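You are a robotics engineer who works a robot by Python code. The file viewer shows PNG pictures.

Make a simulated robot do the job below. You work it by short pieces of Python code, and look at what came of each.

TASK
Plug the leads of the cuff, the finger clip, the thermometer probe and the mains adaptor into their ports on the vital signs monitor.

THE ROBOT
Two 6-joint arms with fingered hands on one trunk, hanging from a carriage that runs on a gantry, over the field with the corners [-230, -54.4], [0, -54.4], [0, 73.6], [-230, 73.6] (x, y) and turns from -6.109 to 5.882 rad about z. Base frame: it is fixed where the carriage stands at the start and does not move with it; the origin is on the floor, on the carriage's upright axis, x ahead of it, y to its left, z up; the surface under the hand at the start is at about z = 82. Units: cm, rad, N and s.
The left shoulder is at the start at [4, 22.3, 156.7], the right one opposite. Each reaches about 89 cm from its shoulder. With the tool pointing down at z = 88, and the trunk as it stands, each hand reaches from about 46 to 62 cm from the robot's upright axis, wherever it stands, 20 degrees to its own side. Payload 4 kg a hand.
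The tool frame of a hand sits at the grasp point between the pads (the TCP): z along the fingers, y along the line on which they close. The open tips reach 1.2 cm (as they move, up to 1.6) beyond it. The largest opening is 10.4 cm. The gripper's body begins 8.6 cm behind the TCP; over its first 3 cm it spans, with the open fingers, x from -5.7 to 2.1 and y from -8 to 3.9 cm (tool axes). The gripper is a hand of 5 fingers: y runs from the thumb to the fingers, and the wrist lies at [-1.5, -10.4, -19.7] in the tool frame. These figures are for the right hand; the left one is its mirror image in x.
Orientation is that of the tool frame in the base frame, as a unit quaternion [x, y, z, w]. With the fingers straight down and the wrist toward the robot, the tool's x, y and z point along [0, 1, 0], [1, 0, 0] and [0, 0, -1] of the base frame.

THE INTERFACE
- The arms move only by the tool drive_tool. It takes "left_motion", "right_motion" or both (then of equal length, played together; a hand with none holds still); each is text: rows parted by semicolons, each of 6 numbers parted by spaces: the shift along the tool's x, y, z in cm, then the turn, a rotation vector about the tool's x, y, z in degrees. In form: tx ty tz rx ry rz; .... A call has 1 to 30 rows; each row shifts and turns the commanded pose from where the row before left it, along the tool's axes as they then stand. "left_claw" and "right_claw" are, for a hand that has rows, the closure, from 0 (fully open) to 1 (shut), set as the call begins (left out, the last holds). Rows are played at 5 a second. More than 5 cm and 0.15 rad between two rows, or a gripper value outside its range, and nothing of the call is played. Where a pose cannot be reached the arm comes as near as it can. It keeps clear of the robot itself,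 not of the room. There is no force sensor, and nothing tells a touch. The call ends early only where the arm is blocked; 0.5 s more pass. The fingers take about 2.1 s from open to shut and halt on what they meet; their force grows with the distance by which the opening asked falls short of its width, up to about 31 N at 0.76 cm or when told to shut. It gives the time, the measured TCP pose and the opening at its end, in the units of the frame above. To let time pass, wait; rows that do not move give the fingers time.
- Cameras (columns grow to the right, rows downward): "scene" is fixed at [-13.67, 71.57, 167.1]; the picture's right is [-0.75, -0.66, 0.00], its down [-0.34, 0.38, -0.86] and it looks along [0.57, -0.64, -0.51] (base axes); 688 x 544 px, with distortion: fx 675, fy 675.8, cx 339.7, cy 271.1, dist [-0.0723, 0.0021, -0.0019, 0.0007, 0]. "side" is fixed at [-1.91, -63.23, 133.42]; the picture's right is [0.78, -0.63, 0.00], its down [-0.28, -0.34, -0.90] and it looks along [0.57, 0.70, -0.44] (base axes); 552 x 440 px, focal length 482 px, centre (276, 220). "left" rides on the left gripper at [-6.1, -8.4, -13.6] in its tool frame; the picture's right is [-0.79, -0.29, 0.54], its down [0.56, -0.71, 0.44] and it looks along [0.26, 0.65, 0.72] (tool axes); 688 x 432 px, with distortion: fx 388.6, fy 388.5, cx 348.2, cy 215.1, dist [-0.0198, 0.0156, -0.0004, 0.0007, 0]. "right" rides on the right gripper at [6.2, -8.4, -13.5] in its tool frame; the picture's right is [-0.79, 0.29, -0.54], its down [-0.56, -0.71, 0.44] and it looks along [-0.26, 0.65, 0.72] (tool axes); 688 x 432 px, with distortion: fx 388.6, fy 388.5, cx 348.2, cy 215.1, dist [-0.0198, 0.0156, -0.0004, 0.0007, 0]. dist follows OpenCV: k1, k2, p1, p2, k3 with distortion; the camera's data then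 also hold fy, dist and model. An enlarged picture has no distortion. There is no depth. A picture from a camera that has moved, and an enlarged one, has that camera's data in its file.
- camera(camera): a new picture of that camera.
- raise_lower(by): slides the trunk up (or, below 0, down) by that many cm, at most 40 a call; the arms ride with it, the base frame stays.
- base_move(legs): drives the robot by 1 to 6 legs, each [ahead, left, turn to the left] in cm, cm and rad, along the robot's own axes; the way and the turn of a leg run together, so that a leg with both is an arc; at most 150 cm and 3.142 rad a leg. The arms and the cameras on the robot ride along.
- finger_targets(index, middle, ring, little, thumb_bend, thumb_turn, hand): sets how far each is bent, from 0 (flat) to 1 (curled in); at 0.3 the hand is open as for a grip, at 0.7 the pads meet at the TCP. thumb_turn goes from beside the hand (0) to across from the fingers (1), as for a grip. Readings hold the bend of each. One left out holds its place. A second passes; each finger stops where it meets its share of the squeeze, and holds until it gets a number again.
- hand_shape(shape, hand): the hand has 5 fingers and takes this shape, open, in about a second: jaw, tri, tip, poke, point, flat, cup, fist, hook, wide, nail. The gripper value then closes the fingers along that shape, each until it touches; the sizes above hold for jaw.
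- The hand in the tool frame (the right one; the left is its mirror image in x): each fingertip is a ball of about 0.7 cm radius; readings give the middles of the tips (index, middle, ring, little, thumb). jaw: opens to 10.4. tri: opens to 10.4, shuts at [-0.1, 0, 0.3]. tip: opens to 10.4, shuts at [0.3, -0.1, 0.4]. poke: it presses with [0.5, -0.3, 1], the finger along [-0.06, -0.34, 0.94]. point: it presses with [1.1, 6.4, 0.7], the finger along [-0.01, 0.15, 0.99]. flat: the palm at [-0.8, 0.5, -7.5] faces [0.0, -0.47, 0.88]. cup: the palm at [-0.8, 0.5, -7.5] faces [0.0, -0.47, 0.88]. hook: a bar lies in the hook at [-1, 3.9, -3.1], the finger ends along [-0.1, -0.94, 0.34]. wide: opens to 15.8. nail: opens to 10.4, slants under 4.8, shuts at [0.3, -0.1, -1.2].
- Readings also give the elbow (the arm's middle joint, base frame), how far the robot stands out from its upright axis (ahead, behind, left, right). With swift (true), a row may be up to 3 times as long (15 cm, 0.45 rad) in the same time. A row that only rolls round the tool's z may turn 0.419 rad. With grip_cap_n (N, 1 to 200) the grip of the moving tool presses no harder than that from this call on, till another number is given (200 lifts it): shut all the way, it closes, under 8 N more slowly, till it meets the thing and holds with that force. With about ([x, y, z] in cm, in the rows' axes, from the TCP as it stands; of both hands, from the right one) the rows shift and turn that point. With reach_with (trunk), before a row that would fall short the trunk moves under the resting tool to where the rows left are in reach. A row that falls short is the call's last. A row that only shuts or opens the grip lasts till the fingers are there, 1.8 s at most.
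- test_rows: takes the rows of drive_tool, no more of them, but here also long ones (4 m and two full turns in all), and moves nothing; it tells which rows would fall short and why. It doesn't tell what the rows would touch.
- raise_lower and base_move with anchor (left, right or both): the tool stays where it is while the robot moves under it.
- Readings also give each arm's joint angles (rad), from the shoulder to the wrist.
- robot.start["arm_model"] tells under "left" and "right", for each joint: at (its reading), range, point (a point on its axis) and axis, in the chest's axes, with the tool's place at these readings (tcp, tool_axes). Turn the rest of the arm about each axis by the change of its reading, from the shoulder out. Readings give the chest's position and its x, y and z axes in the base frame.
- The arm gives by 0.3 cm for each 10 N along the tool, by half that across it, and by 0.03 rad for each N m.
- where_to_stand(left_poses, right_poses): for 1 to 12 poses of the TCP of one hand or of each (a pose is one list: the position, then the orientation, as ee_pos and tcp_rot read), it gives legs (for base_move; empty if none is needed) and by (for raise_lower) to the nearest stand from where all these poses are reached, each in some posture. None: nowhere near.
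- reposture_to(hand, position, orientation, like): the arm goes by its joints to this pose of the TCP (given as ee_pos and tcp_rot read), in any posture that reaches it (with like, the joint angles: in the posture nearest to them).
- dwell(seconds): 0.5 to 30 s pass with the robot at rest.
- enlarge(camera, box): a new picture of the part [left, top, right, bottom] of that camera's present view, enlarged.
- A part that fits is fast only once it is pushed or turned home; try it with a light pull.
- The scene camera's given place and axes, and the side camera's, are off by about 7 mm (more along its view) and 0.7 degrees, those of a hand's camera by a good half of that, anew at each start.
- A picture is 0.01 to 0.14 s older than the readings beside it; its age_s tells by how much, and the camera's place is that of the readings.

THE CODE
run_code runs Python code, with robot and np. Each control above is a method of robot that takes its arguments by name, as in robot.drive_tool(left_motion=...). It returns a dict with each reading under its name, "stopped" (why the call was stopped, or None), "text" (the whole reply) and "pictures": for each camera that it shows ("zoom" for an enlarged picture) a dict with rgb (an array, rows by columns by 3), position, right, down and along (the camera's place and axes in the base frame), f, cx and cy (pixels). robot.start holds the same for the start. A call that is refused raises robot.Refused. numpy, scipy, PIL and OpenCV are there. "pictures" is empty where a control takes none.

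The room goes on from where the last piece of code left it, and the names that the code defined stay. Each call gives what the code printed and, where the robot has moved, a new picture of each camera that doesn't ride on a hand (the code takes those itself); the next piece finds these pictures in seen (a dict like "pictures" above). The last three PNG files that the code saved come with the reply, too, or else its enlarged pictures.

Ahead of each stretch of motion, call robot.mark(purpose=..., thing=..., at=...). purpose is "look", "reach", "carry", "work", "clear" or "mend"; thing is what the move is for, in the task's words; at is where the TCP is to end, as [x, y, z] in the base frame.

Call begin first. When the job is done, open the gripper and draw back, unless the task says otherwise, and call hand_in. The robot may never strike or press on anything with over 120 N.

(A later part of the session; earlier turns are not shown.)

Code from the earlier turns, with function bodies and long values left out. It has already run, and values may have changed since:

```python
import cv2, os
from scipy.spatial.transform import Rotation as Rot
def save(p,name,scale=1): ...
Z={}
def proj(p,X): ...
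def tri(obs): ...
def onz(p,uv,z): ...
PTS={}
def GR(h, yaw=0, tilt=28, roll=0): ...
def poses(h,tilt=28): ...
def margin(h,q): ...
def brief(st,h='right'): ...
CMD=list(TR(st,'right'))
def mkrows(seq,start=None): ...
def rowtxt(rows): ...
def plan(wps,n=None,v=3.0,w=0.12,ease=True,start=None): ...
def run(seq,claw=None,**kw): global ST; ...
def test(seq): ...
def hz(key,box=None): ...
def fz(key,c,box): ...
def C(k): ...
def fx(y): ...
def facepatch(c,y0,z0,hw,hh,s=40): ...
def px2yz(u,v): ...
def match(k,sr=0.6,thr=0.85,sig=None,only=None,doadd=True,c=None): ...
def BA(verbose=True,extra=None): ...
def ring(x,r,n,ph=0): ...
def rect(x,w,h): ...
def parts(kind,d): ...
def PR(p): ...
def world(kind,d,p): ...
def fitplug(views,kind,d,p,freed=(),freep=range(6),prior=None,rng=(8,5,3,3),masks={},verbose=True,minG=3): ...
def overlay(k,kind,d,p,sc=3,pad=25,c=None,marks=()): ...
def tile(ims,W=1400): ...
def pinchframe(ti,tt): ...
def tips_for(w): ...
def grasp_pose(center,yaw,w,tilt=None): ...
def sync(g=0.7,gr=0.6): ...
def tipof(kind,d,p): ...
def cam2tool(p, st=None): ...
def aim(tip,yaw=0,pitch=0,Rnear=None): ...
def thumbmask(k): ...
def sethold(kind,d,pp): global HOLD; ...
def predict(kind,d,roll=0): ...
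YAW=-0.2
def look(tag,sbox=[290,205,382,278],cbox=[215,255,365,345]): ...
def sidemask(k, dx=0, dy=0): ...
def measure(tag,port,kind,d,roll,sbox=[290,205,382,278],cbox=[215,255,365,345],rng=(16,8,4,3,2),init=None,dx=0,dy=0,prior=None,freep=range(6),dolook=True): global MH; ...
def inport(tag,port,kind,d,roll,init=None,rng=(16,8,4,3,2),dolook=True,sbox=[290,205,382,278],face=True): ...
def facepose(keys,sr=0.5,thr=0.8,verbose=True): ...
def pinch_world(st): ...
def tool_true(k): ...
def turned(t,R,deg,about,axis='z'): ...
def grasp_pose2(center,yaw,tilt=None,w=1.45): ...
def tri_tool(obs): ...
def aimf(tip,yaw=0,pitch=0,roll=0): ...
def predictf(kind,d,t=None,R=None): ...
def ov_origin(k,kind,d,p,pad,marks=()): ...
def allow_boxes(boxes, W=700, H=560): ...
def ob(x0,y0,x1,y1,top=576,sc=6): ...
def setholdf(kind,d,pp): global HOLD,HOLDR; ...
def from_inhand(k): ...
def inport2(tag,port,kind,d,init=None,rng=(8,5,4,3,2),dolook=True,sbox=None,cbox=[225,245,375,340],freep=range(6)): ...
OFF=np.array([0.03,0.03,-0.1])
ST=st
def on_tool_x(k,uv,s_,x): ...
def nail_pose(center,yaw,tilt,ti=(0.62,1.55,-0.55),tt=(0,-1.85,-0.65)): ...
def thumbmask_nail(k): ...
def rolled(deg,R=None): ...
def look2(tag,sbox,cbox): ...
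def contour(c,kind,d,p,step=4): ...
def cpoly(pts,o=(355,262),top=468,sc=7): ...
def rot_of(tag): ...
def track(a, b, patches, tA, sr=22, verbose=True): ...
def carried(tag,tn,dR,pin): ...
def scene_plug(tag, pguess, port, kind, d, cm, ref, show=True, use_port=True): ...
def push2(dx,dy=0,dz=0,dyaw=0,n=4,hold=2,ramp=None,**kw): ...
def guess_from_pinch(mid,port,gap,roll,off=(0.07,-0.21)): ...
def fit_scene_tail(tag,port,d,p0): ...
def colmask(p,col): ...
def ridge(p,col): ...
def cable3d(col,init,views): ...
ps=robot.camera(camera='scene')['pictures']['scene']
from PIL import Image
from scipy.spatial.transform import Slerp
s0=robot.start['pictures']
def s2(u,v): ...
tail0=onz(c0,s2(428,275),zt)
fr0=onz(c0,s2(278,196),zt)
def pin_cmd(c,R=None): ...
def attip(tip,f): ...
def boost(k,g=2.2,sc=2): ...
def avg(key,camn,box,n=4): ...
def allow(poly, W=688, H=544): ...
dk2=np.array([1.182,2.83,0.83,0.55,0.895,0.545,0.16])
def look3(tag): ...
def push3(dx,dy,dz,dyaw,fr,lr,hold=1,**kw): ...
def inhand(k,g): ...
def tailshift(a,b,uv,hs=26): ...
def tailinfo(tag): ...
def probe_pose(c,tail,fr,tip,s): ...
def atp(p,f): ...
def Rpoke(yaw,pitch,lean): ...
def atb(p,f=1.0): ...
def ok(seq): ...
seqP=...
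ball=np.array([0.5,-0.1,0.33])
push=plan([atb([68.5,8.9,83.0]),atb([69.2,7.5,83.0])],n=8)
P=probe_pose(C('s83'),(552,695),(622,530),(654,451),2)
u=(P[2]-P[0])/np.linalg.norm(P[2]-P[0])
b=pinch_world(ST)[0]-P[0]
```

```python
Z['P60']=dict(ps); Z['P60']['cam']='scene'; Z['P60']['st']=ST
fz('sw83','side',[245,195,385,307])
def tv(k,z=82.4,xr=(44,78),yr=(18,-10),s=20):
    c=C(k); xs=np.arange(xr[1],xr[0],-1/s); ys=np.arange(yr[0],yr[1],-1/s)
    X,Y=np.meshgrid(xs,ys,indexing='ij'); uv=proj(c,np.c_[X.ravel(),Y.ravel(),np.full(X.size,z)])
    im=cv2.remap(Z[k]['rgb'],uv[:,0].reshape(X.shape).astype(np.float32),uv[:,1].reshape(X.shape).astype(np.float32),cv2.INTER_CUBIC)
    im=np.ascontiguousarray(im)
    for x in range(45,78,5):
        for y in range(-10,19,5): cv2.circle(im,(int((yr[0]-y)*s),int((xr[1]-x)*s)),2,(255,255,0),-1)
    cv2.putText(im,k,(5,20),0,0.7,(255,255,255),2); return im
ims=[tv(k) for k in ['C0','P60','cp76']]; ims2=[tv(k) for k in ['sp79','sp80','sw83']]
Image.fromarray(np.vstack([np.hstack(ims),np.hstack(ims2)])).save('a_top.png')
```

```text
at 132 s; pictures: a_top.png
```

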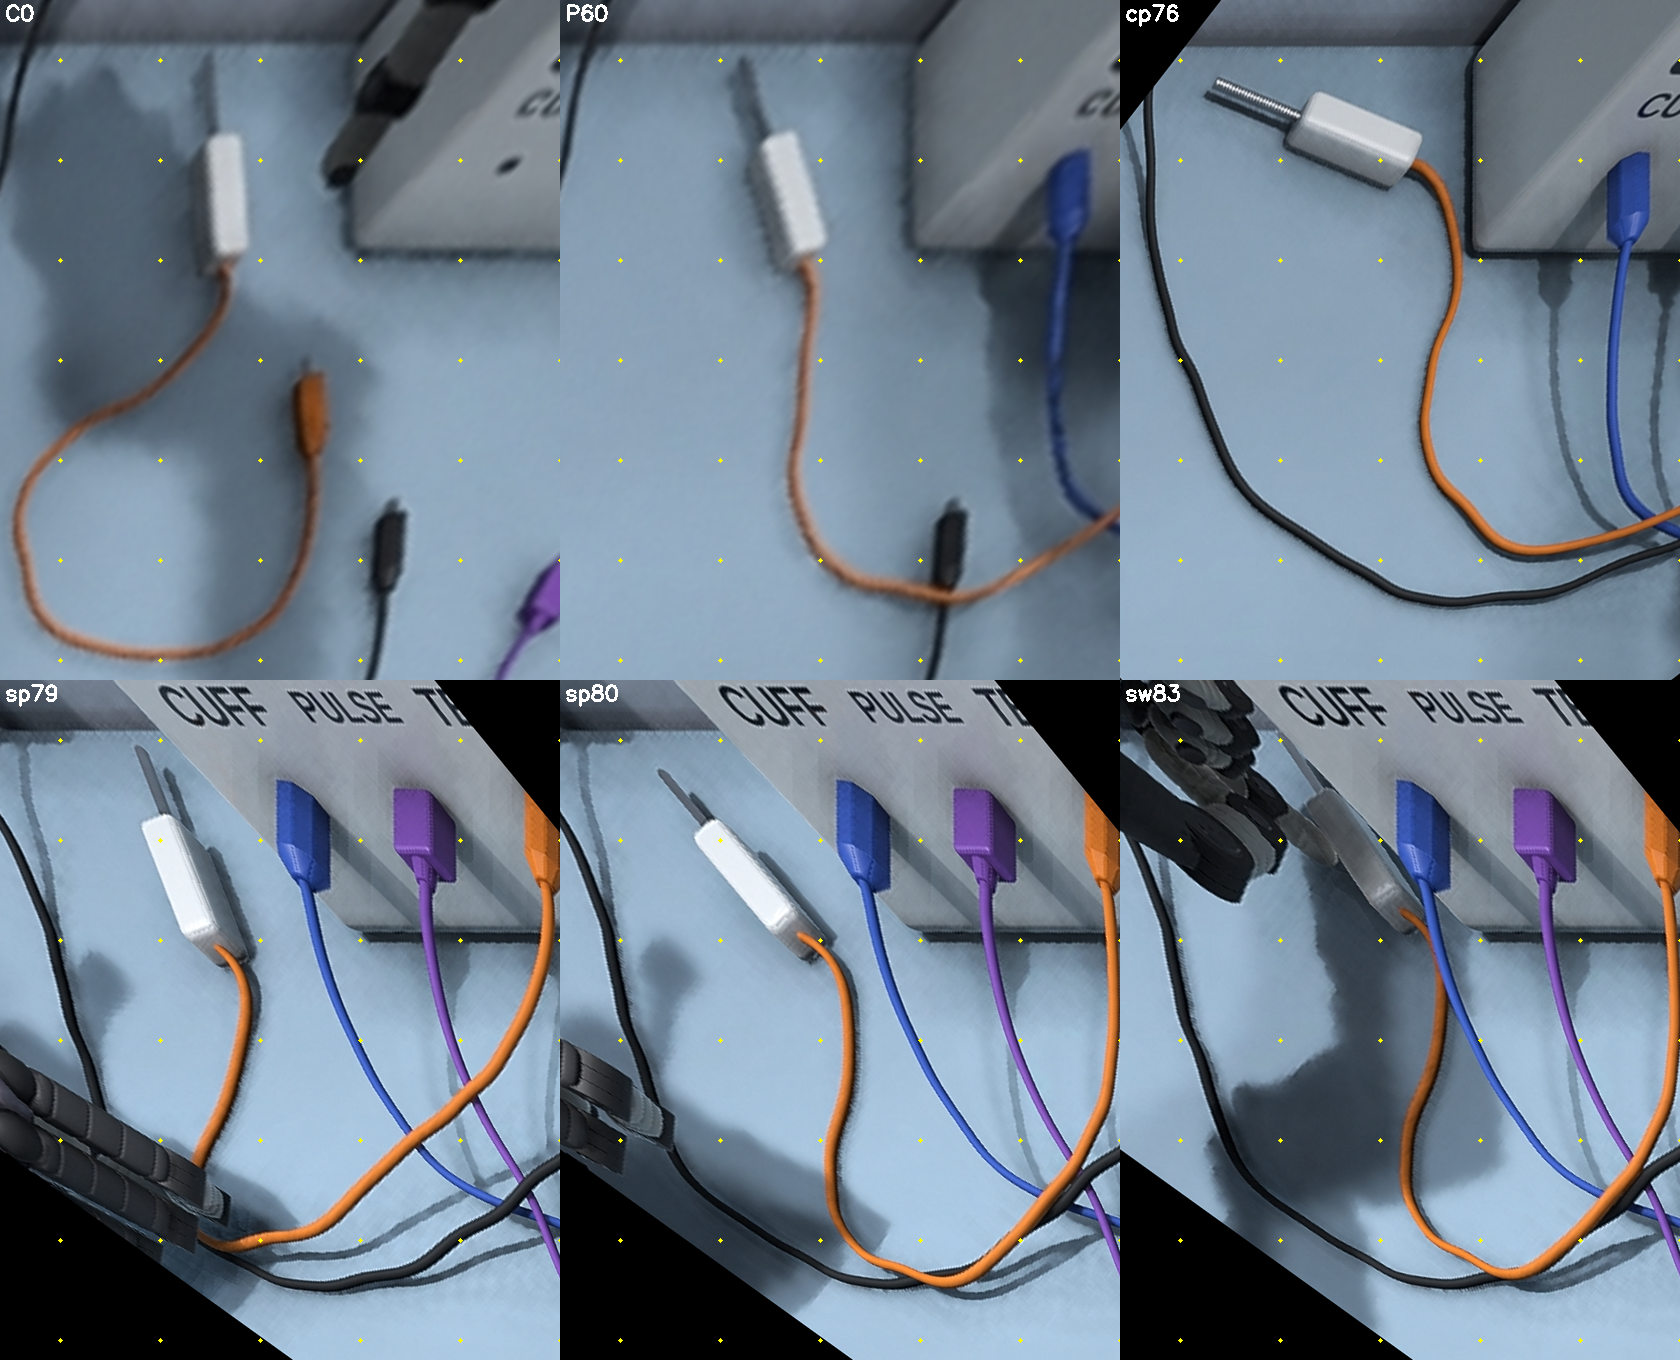

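```python
RQ=Rpoke(5,28,28); print('finger',RQ@np.array([-0.06,-0.34,0.94]))
t0,R0=CMD[0].copy(),CMD[1].copy()
sl=Slerp([0,1],Rot.from_matrix([R0,RQ]))
n_=np.array([-u[1],u[0],0])
st_=P[0]+7.7*u+1.5*n_; st_[2]=82.95; print('start',st_)
end=np.array([71.95,6.25,82.92])
seqQ=plan([atb([68.9,8.5,83.2],0.35),atb([69.9,9.2,83.15],0.8),atb(st_)],n=5)
pushQ=plan([atb((st_+end)/2+np.array([0.15,0.05,0])),atb(end)],n=7,start=seqQ[-1])
pts=[(-5.8,4.1,-2.5),(-5.8,0,-3),(-5.8,4.1,-9),(-5.8,-5.5,-12.9),(2.3,4.1,-2),(2.3,4.1,-9),(-1,4.1,-1.2),(1.2,-5,-3.6),(6.2,-8.4,-13.5),(-1.5,-10.4,-19.7)]
for nm,(t,R) in [('start',seqQ[-1]),('end',pushQ[-1])]:
    print(nm)
    for q in pts: print('  ',q,np.round(t+R@np.array(q),1))
prev=CMD
for t,R in seqQ+pushQ:
    print(np.round(t+R@ball+OFF,2),'%.3f'%Rot.from_matrix(R@prev[1].T).magnitude()); prev=(t,R)
test(seqQ+pushQ)
print('adaptor corners',[np.round(tri([(C('h82'),a),(C('s82'),b)])[0],1) for a,b in [((823/2,248/2),(474/1.5,176/1.5))]])
```

```text
finger [ 0.186 -0.503 -0.846]
start [71.226  8.8   82.95 ]
start
   (-5.8, 4.1, -2.5) [73.9  5.5 90. ]
   (-5.8, 0, -3) [70.1  4.5 88.6]
   (-5.8, 4.1, -9) [70.6  7.9 95. ]
   (-5.8, -5.5, -12.9) [60.4  6.5 94.1]
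   (2.3, 4.1, -2) [73.5 12.5 85.8]
   (2.3, 4.1, -9) [70.  15.1 91.2]
   (-1, 4.1, -1.2) [74.2  9.3 86.7]
   (1.2, -5, -3.6) [64.9  9.4 83.8]
   (6.2, -8.4, -13.5) [56.6 16.5 87.7]
   (-1.5, -10.4, -19.7) [52.4 11.4 95.3]
end
   (-5.8, 4.1, -2.5) [74.6  3.  89.9]
   (-5.8, 0, -3) [70.8  1.9 88.6]
   (-5.8, 4.1, -9) [71.3  5.4 95. ]
   (-5.8, -5.5, -12.9) [61.1  4.  94.1]
   (2.3, 4.1, -2) [74.2  9.9 85.7]
   (2.3, 4.1, -9) [70.7 12.5 91.2]
   (-1, 4.1, -1.2) [74.9  6.7 86.7]
   (1.2, -5, -3.6) [65.7  6.8 83.7]
   (6.2, -8.4, -13.5) [57.4 13.9 87.7]
   (-1.5, -10.4, -19.7) [53.1  8.9 95.3]
[68.96  8.02 83.13] 0.045
[68.91  8.56 83.2 ] 0.060
[69.33  9.06 83.17] 0.069
[70.07  9.18 83.14] 0.060
[71.23  8.8  82.95] 0.045
[71.37  8.53 82.95] 0.000
[71.53  8.2  82.94] 0.000
[71.68  7.79 82.94] 0.000
[71.79  7.34 82.93] 0.000
[71.88  6.91 82.93] 0.000
[71.93  6.55 82.92] 0.000
[71.95  6.25 82.92] 0.000
every row is in reach
right fingertips at the last pose, as now bent (base frame): [[71.8, 6.4, 82.9], [69.1, 6.8, 87.4], [68.6, 5.6, 88.7], [68.2, 4.3, 89.8], [69.4, 8.0, 86.3]]
adaptor corners [array([76.5, 13.8, 88.9])]
at 132 s; pictures: scene, side
```

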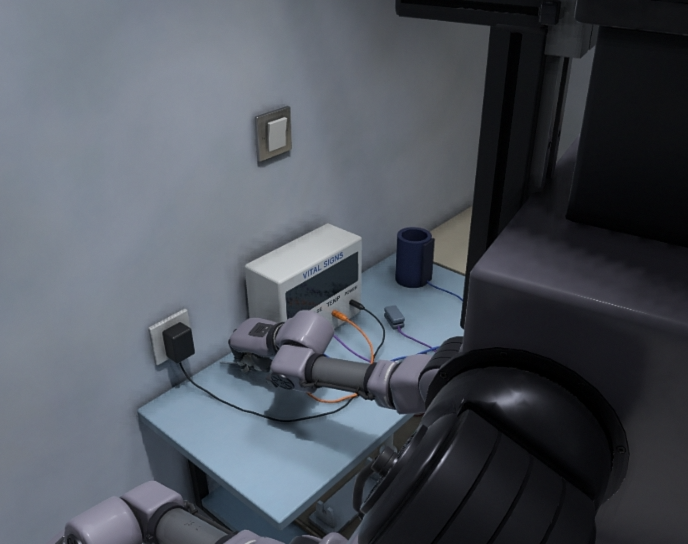

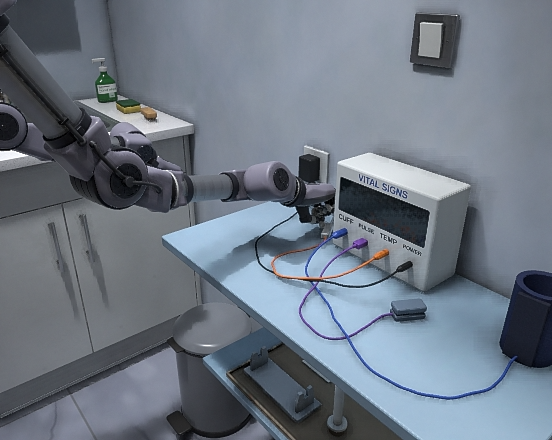

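```python
robot.mark(purpose='mend',thing="the thermometer probe, turned by its lead",at=[round(float(x),1) for x in pushQ[-1][0]])
run(seqQ+pushQ)
fz('s84','side',[280,180,370,252]); save(Z['s84'],'a_side.png',2)
fz('c84','scene',[190,300,300,387]); save(Z['c84'],'a_scene.png',1.3)
hz('h84'); save(Z['h84'],'a_hand.png',2)
print('ball',pinch_world(ST)[0])
```

```text
t 135.2 stopped None pos [71.91, 6.05, 83.2] q [0.594, 0.733, 0.015, 0.331] w 0.0 tips [0.46, -0.12, 0.31] [0.61, -0.26, -4.07] bend [0.71, 0.93, 0.95, 0.96, 1.0, 1.0] j [0.503, 0.162, 0.0, 0.548, -2.066, -0.195, 1.772] chest [-2.74, 27.27, 136.71]
  read-cmd [ 0.032  0.117 -0.353] [ 0.131 -0.004 -0.117]
ball [71.928  6.305 82.693]
at 135 s; pictures: scene, side, a_side.png, a_scene.png, a_hand.png
```

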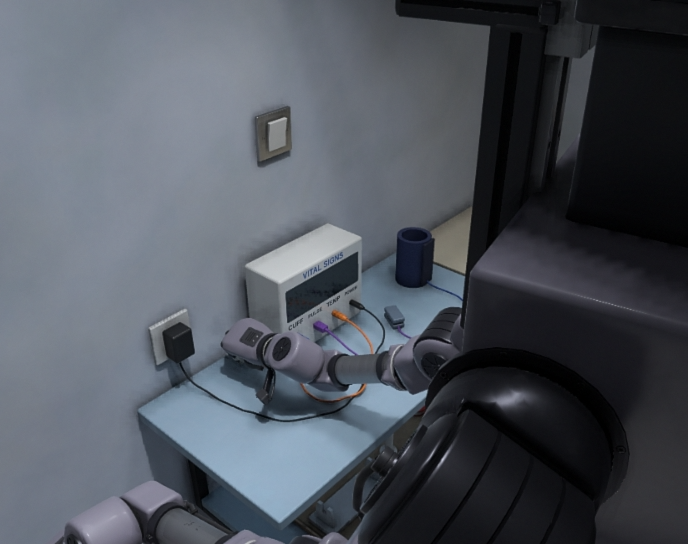

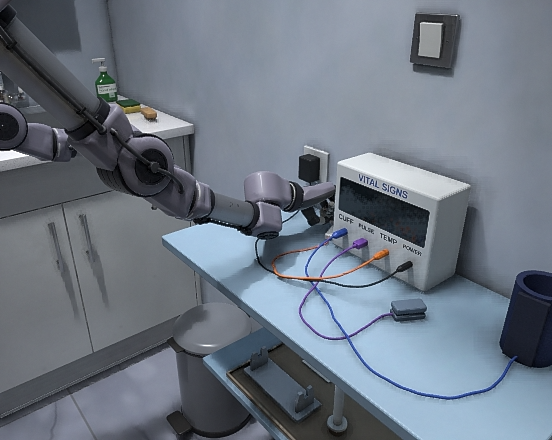

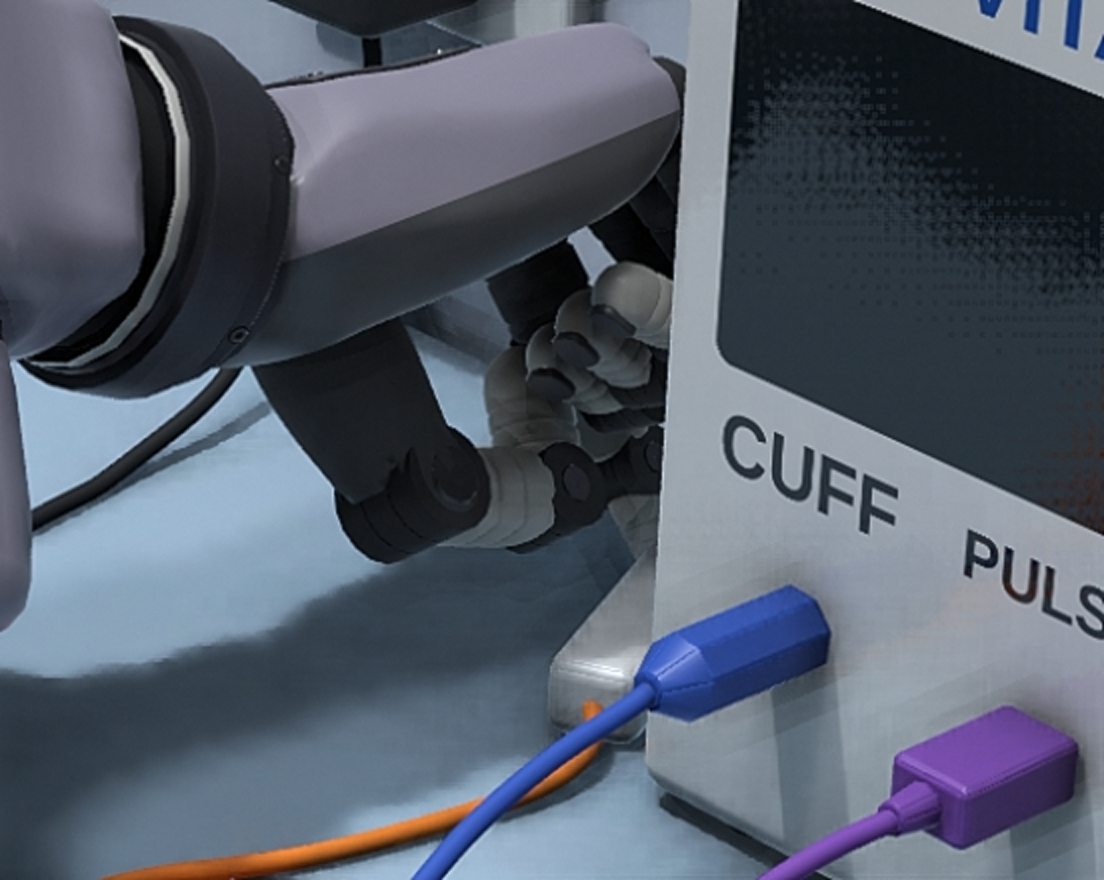

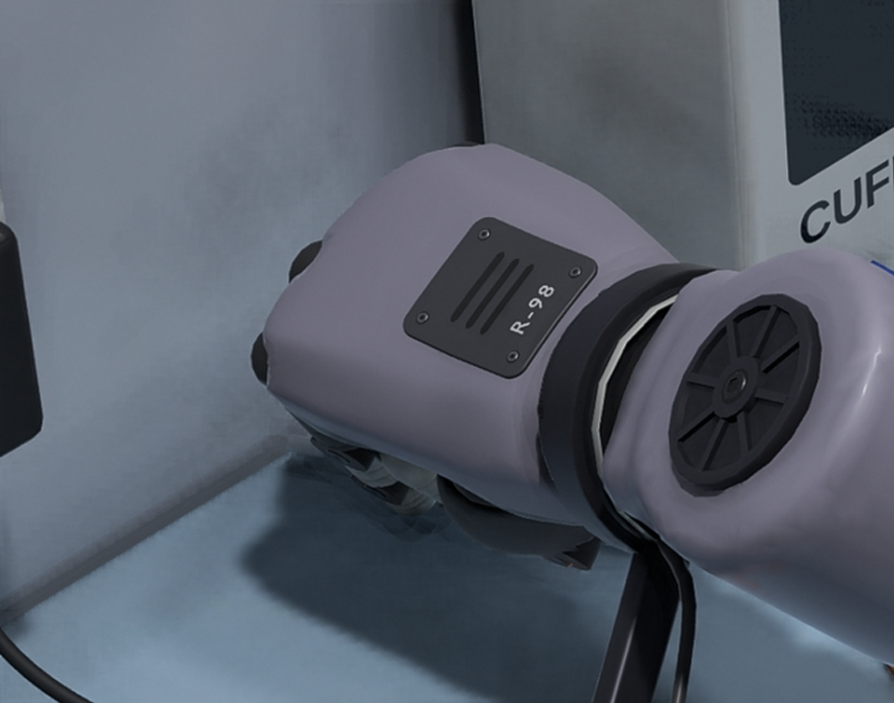

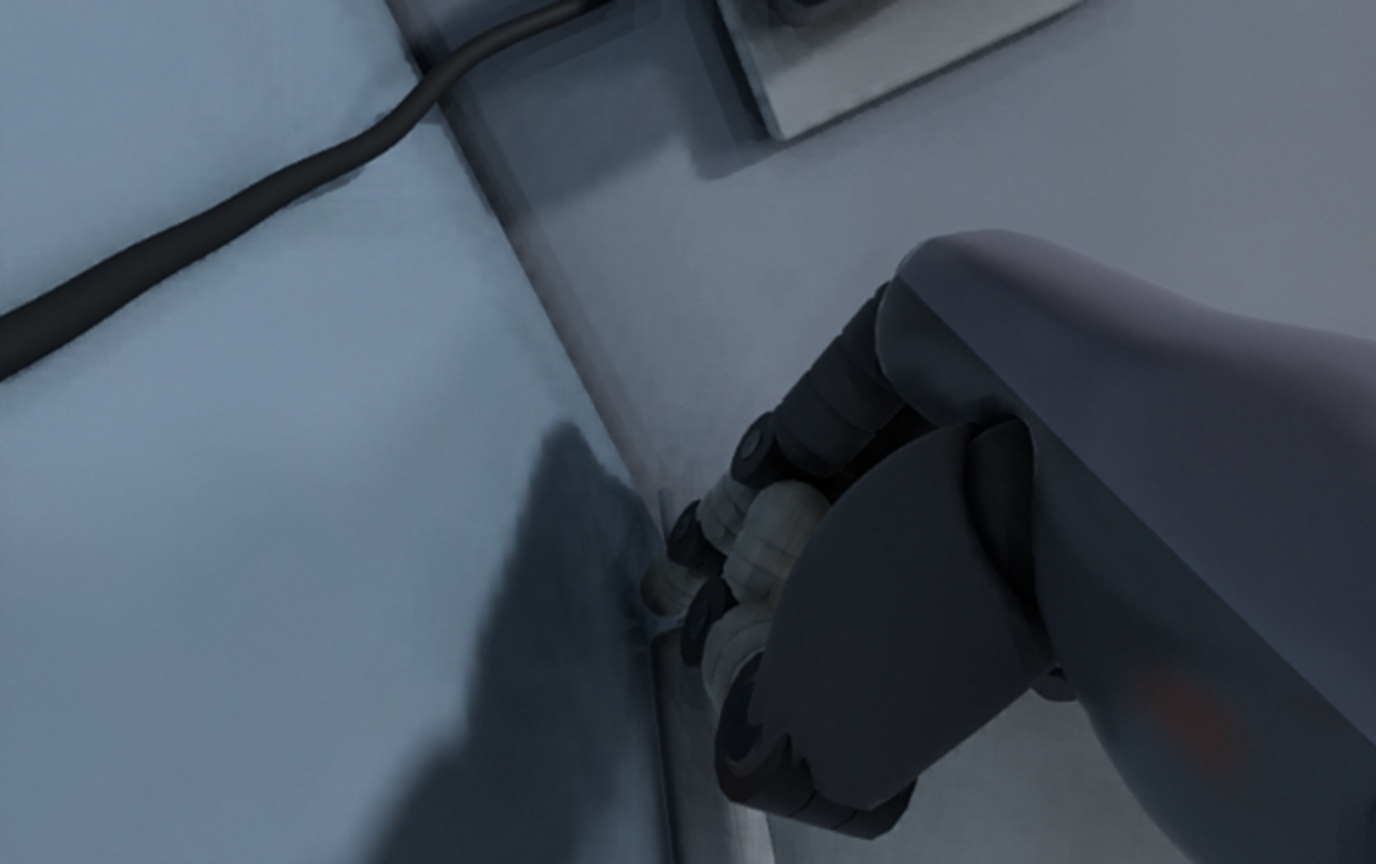

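```python
cs=C('s84'); ch_=C('h84')
tail=onz(cs,(592/2,708/2),82.85); tip=onz(ch_,(665/2,490/2),82.85)
e0=onz(cs,(553/2,661/2),83.55); e1=onz(cs,(645/2,556/2),83.55)
b0=onz(ch_,(668/2,860/2),82.15); b1=onz(ch_,(652/2,648/2),82.15)
hd=lambda a,b:np.degrees(np.arctan2(b[1]-a[1],b[0]-a[0]))
print(tail,tip,'tail-tip %.1f'%hd(tail,tip),'edge side %.1f'%hd(e0,e1),'edge hand %.1f'%hd(b0,b1),b0,b1)
h=np.radians(hd(e0,e1)); ce=tail+3.17*np.array([np.cos(h),np.sin(h),0]); print('centre shift',ce-(tail0+fr0)/2,np.linalg.norm(ce-(tail0+fr0)/2))
```

```text
[65.978  2.358 82.85 ] [76.12   6.765 82.85 ] tail-tip 23.5 edge side 24.4 edge hand 19.7 [67.154  3.633 82.15 ] [71.446  5.168 82.15 ]
centre shift [ 1.293 -3.618  0.   ] 3.8419726336351214
at 135 s; pictures: none, as the robot has not moved
```

```python
t0,R0=CMD[0].copy(),CMD[1].copy()
RF=Rpoke(5,15,10)
sl=Slerp([0,1],Rot.from_matrix([R0,RF]))
seqR=[atb([71.8,6.65,83.05],0),atb([71.5,7.2,83.35],0),atb([70.9,8.0,84.2],0),atb([70.0,8.7,85.5],0)]
seqF=plan([atb([66,9.5,89.5],0.2),atb([58,7,95],0.65),atb([50,3,99],1)],n=11,start=seqR[-1])
for t,R in seqR+seqF: print(np.round(t+R@ball,1),'little',np.round(t+R@np.array([-5.8,0,-3]),1),'wrist',np.round(t+R@np.array([-1.5,-10.4,-19.7]),1))
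test(seqR+seqF)
```

```text
[71.8  6.6 83.1] little [70.7  2.3 88.7] wrist [53.   9.3 95.4]
[71.5  7.2 83.4] little [70.4  2.9 89. ] wrist [52.7  9.8 95.7]
[70.9  8.  84.3] little [69.8  3.7 89.9] wrist [52.1 10.6 96.6]
[70.   8.7 85.6] little [68.9  4.4 91.2] wrist [51.2 11.3 97.9]
[68.8  9.1 86.9] little [67.7  4.7 92.5] wrist [50.2 11.6 99.5]
[67.4  9.4 88.3] little [66.4  4.9 93.8] wrist [ 49.   11.7 101.3]
[65.8  9.5 89.8] little [64.9  4.9 95.1] wrist [ 47.7  11.6 103.1]
[63.8  9.2 91.3] little [63.   4.4 96.5] wrist [ 46.1  11.  105.2]
[61.6  8.4 92.9] little [60.9  3.5 98. ] wrist [ 44.3   9.9 107.4]
[59.2  7.5 94.4] little [58.6  2.3 99.3] wrist [ 42.4   8.5 109.5]
[56.9  6.5 95.7] little [ 56.4   1.3 100.4] wrist [ 40.6   7.2 111.3]
[54.8  5.6 96.8] little [ 54.4   0.2 101.4] wrist [ 38.9   6.  112.8]
[53.   4.7 97.7] little [ 52.7  -0.8 102.2] wrist [ 37.3   4.8 114. ]
[51.4  3.8 98.5] little [ 51.1  -1.8 102.9] wrist [ 36.    3.7 115. ]
[50.   3.  99.1] little [ 49.7  -2.7 103.4] wrist [ 34.8   2.6 115.9]
every row is in reach
right fingertips at the last pose, as now bent (base frame): [[49.9, 3.0, 99.1], [48.4, 2.2, 104.0], [48.0, 0.7, 105.0], [47.7, -0.8, 105.7], [48.5, 3.7, 103.2]]
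at 135 s; pictures: scene, side
```

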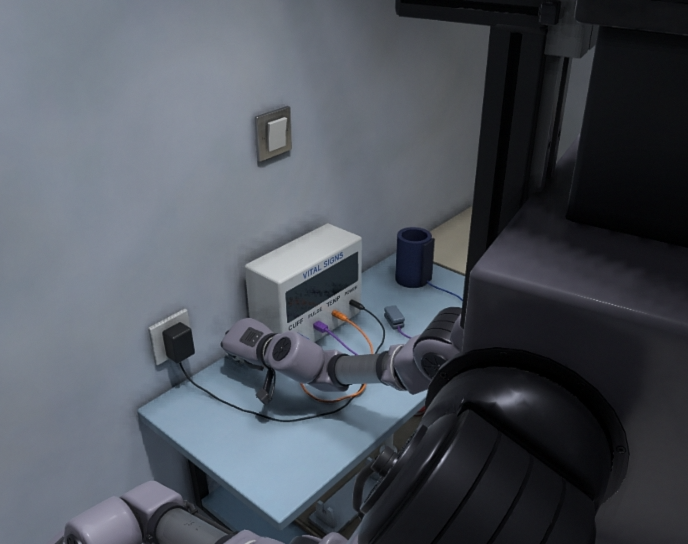

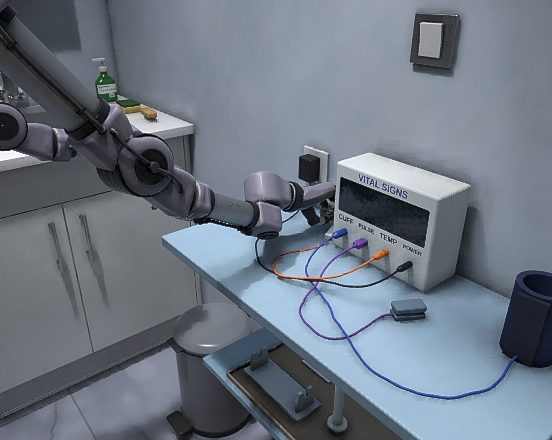

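```python
robot.mark(purpose='clear',thing="the thermometer probe",at=[round(float(x),1) for x in seqF[-1][0]])
run(seqR+seqF)
fz('cp85','scene',[195,310,335,420]); save(Z['cp85'],'a_scene.png',2)
fz('sp85','side',[290,200,430,312]); save(Z['sp85'],'a_side.png',2)
hz('h85'); save(Z['h85'],'a_hand.png',2)
```

```text
t 138.6 stopped None pos [49.81, 2.78, 99.43] q [0.657, 0.737, 0.039, 0.151] w 0.0 tips [0.46, -0.12, 0.31] [0.61, -0.26, -4.07] bend [0.71, 0.93, 0.95, 0.96, 1.0, 1.0] j [-0.115, 0.169, 0.0, 2.164, -0.108, -1.162, 0.115] chest [-2.74, 27.27, 136.71]
  read-cmd [-0.209  0.24  -0.096] [ 0.132 -0.056  0.272]
at 139 s; pictures: scene, side, a_scene.png, a_side.png, a_hand.png
```

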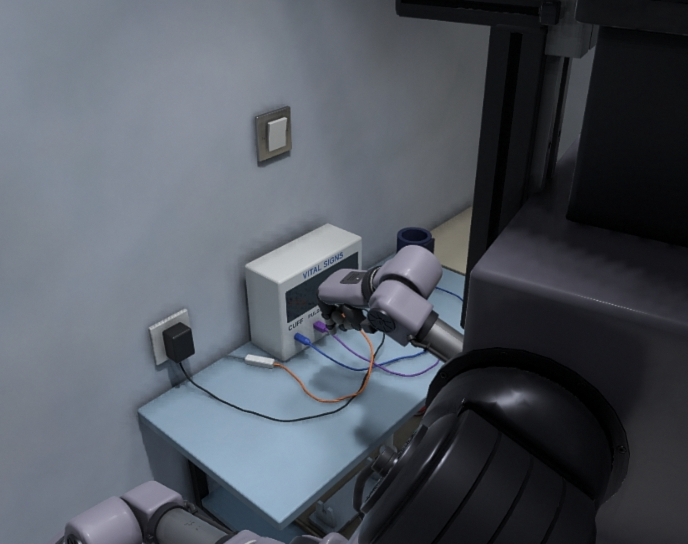

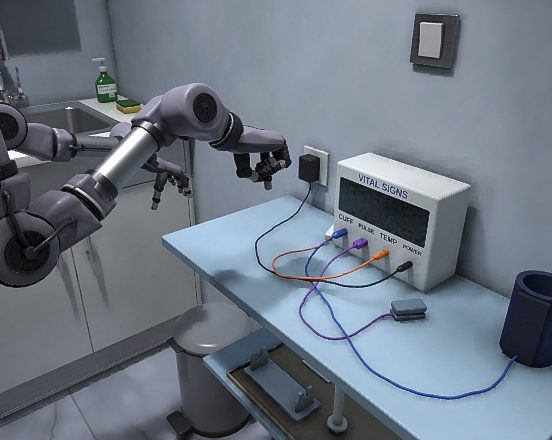

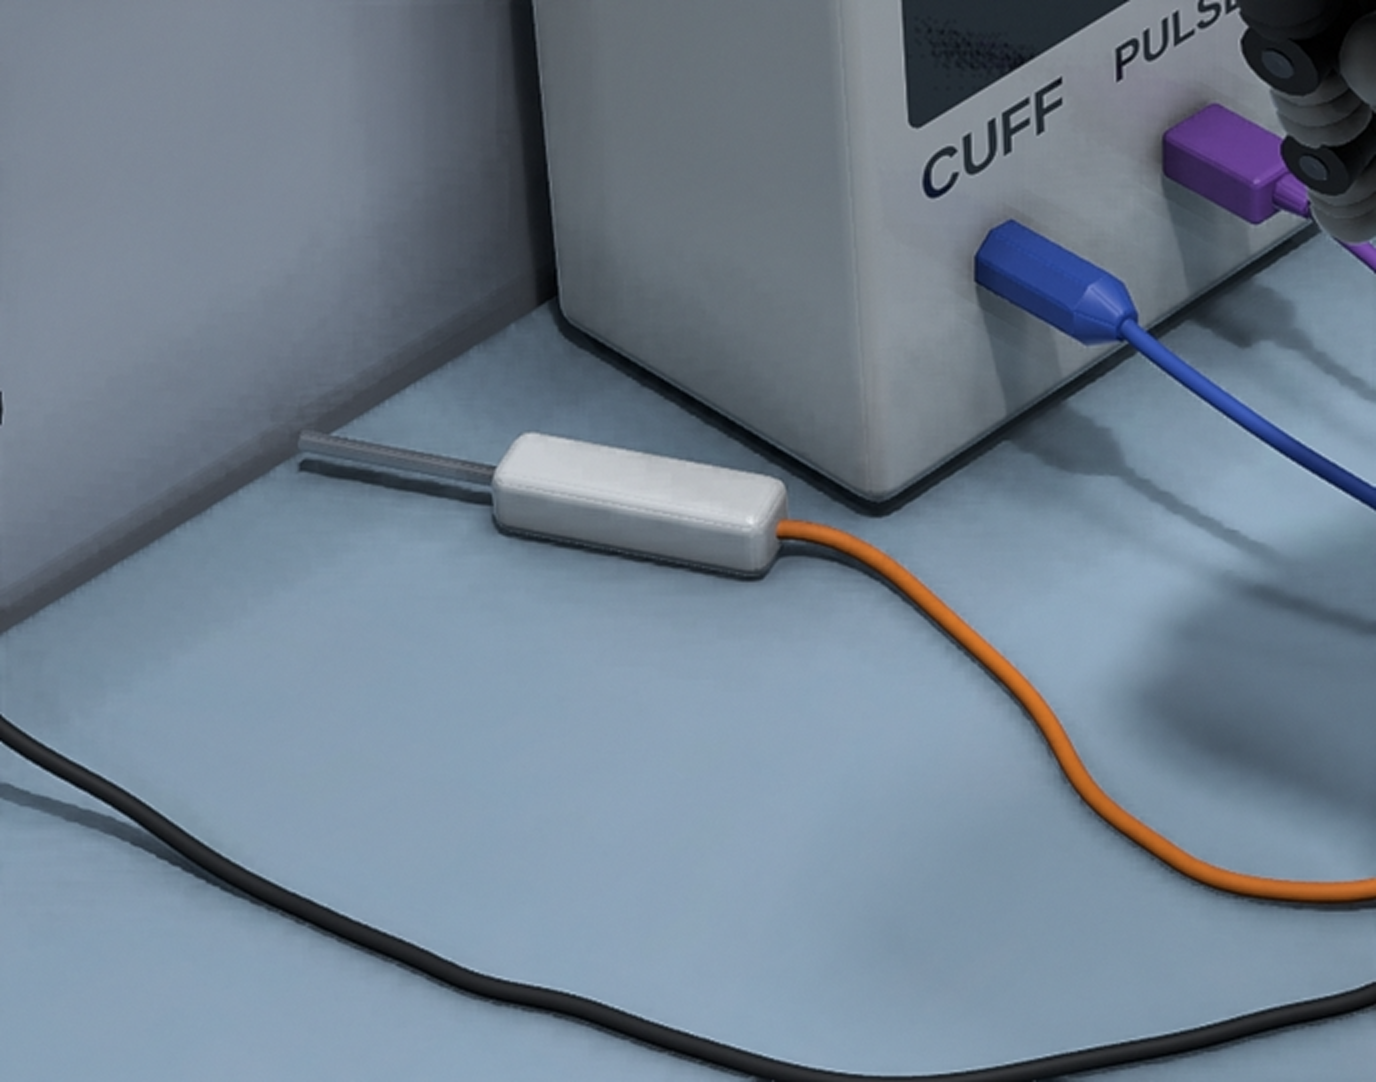

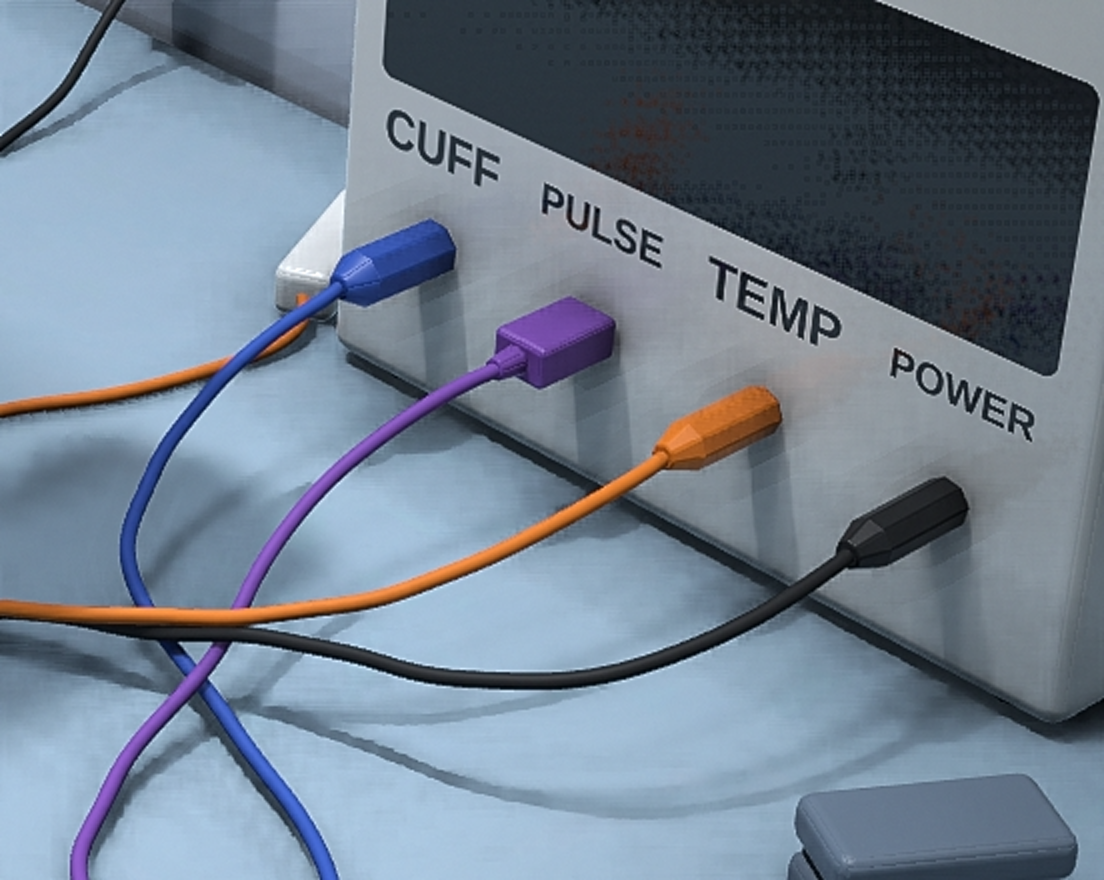

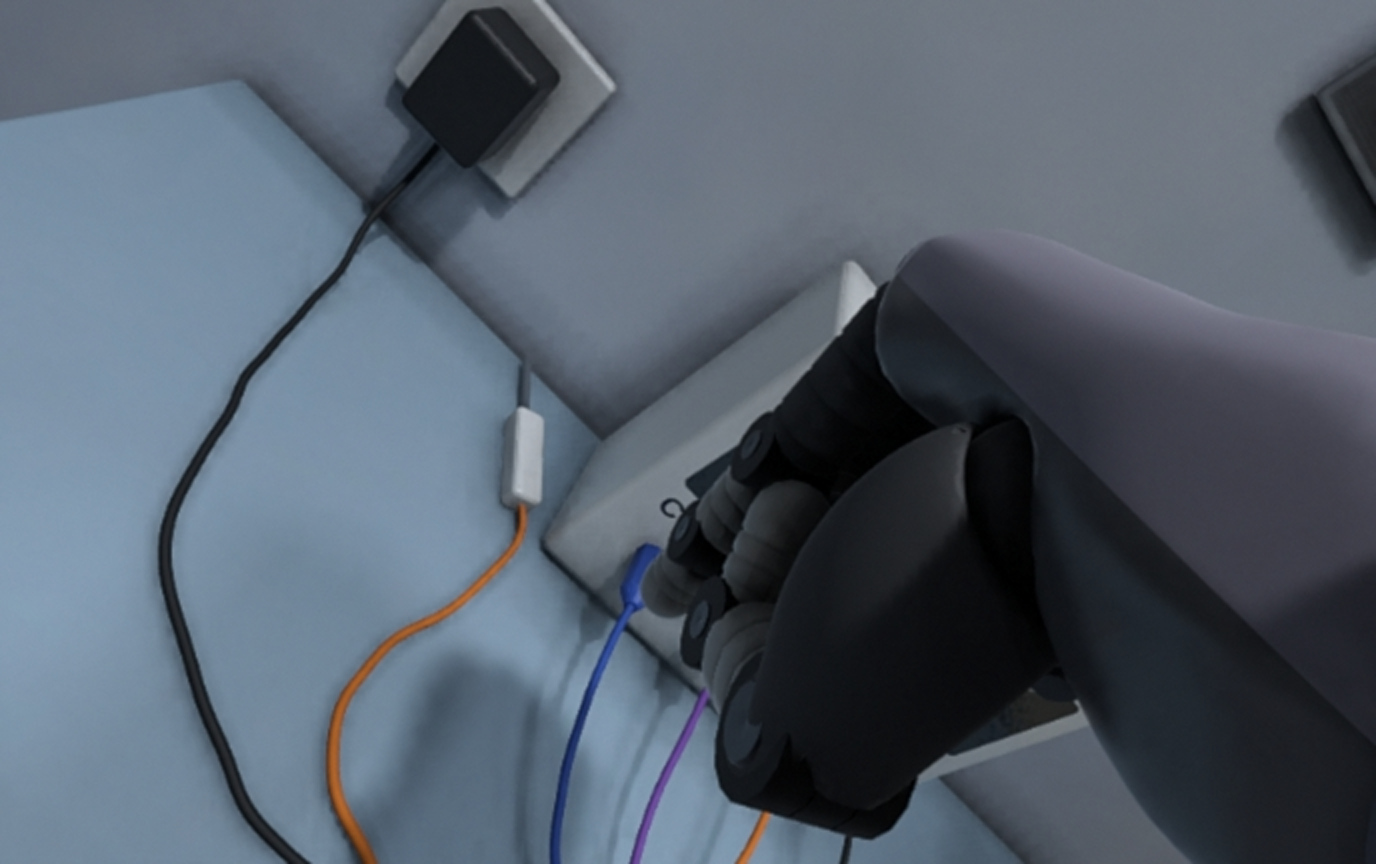

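```python
robot.mark(purpose='clear',thing="the right hand",at=[round(float(x),1) for x in CMD[0]])
r=robot.hand_shape(shape='jaw',hand='right'); ST.update({k:v for k,v in r.items() if k!='pictures'})
print(r['stopped'],r['right_grip_width'],r['left_grip_width'])
fz('cp86','scene',[195,310,335,420])
P=probe_pose(C('cp86'),(778,528),(495,474),(301,439),2)
print('probe unchanged since the last picture:',np.abs(Z['cp86']['rgb'][200:300,130:420].astype(float)-Z['cp85']['rgb'][200:300,130:420]).mean())
# plugs: now against the picture taken with all four just seated (s77)
fz('s86','side',[320,215,430,303])
def shift(a,b,uv,hs=16,sr=8):
    A=Z[a]['rgb'].astype(np.float32);B=Z[b]['rgb'].astype(np.float32);u,v=uv
    M=cv2.matchTemplate(B[v-hs-sr:v+hs+sr+1,u-hs-sr:u+hs+sr+1],A[v-hs:v+hs+1,u-hs:u+hs+1],cv2.TM_CCOEFF_NORMED); j,i=np.unravel_index(np.argmax(M),M.shape); return (i-sr,j-sr,round(float(M.max()),2))
for nm,uv in [('blue',(122,85)),('purple',(222,135)),('orange',(330,188)),('black',(448,246)),('label',(340,120))]: print(nm,shift('s77','s86',uv))
# gap between body and face, from both fixed cameras (c77 + s86)
for nm,key,d in [('black','power',dk2)]:
    g=np.r_[PTS[key],YAW,0,0]
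    r_=fitplug(['s86','c77'],'round',d,g,freed=(),freep=[0,1,2,3,4],rng=(6,4,3),verbose=False); print(nm,'front - port',np.round(r_[0][:3]-PTS[key],3),np.round(r_[0][3:5],1))
cur={k:robot.camera(camera=k)['pictures'][k]['rgb'] for k in ('scene','side')}
W=Image.new('RGB',(1400,1000))
W.paste(Image.fromarray(s0['side']['rgb']).crop((150,130,552,440)).resize((700,540),Image.LANCZOS),(0,0)); W.paste(Image.fromarray(cur['side']).crop((150,130,552,440)).resize((700,540),Image.LANCZOS),(700,0))
W.paste(Image.fromarray(s0['scene']['rgb']).crop((130,210,480,440)).resize((700,460),Image.LANCZOS),(0,540)); W.paste(Image.fromarray(cur['scene']).crop((130,210,480,440)).resize((700,460),Image.LANCZOS),(700,540))
W.save('a_cmp.png'); save(Z['s86'],'a_side.png',2)
```

```text
None 9.56 10.35
tail [66.01  2.59 82.85] tip [75.5   7.06 82.85] heading 25.3 (start 4.4) centre shift [ 1.25 -3.39  0.  ]
probe unchanged since the last picture: 0.8995977011494253
blue (np.int64(0), np.int64(0), 1.0)
purple (np.int64(0), np.int64(0), 1.0)
orange (np.int64(0), np.int64(0), 1.0)
black (np.int64(0), np.int64(0), 1.0)
label (np.int64(0), np.int64(0), 1.0)
black front - port [ 0.005  0.021 -0.017] [-0.5 -1.6]
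at 140 s; pictures: scene, side, a_cmp.png, a_side.png
```

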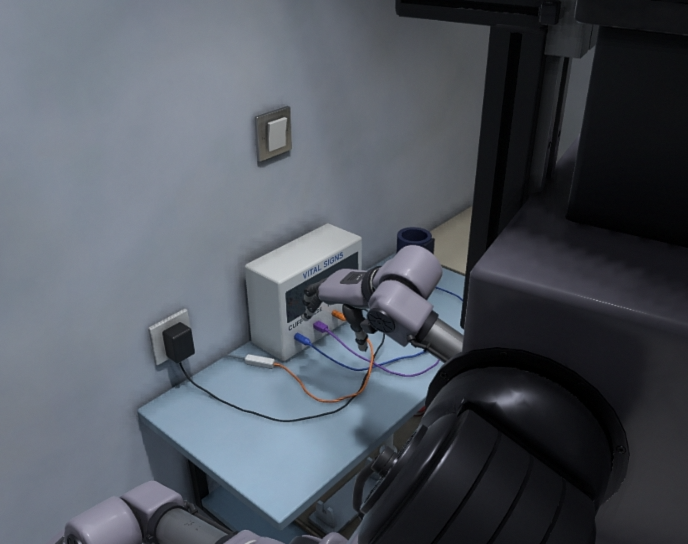

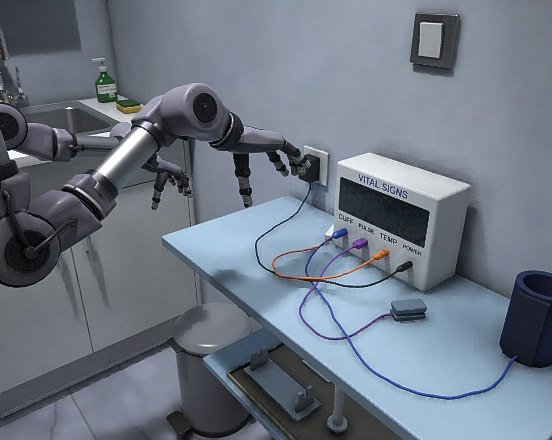

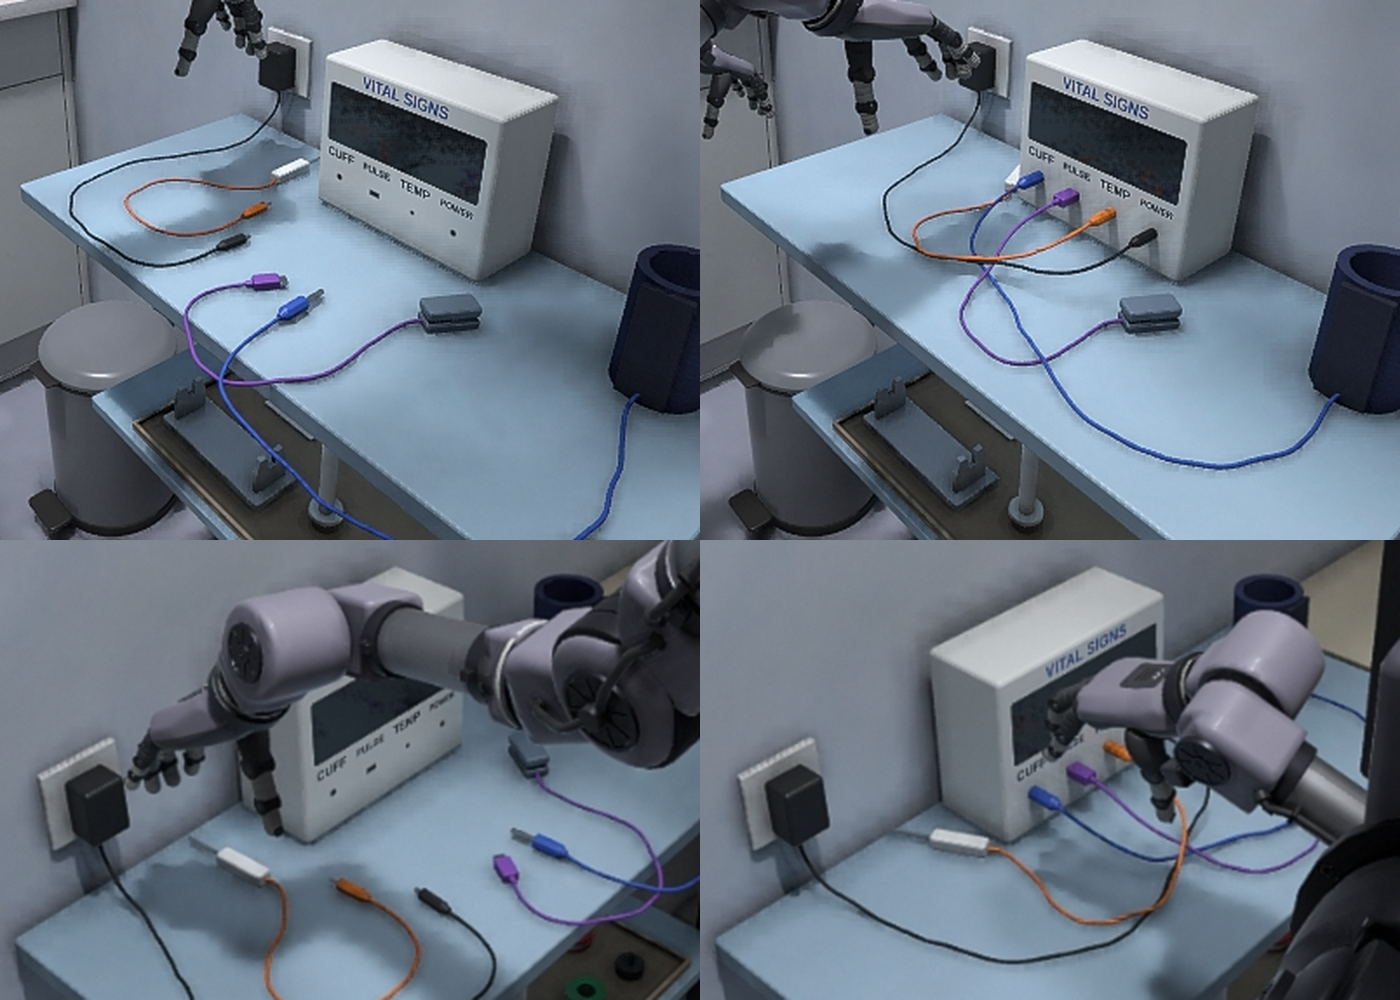

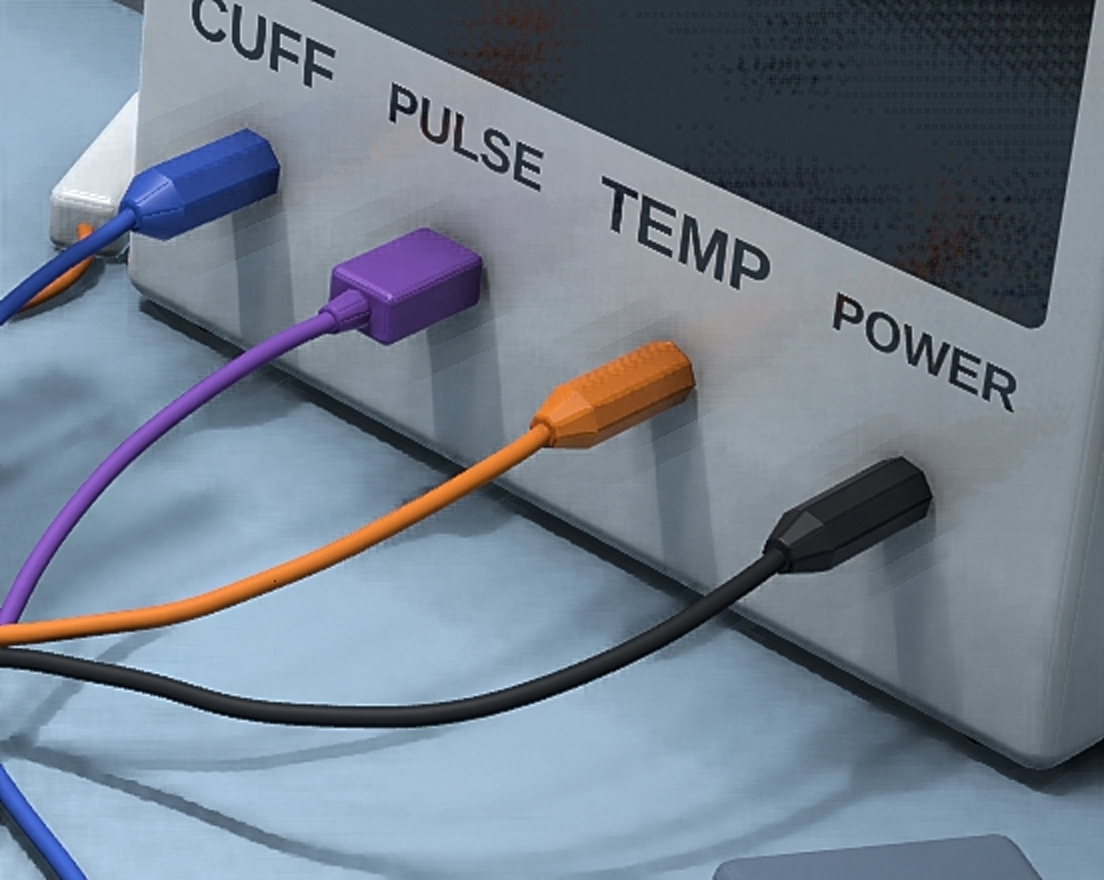

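Request:
hand_in()

```text
Handed in.
```

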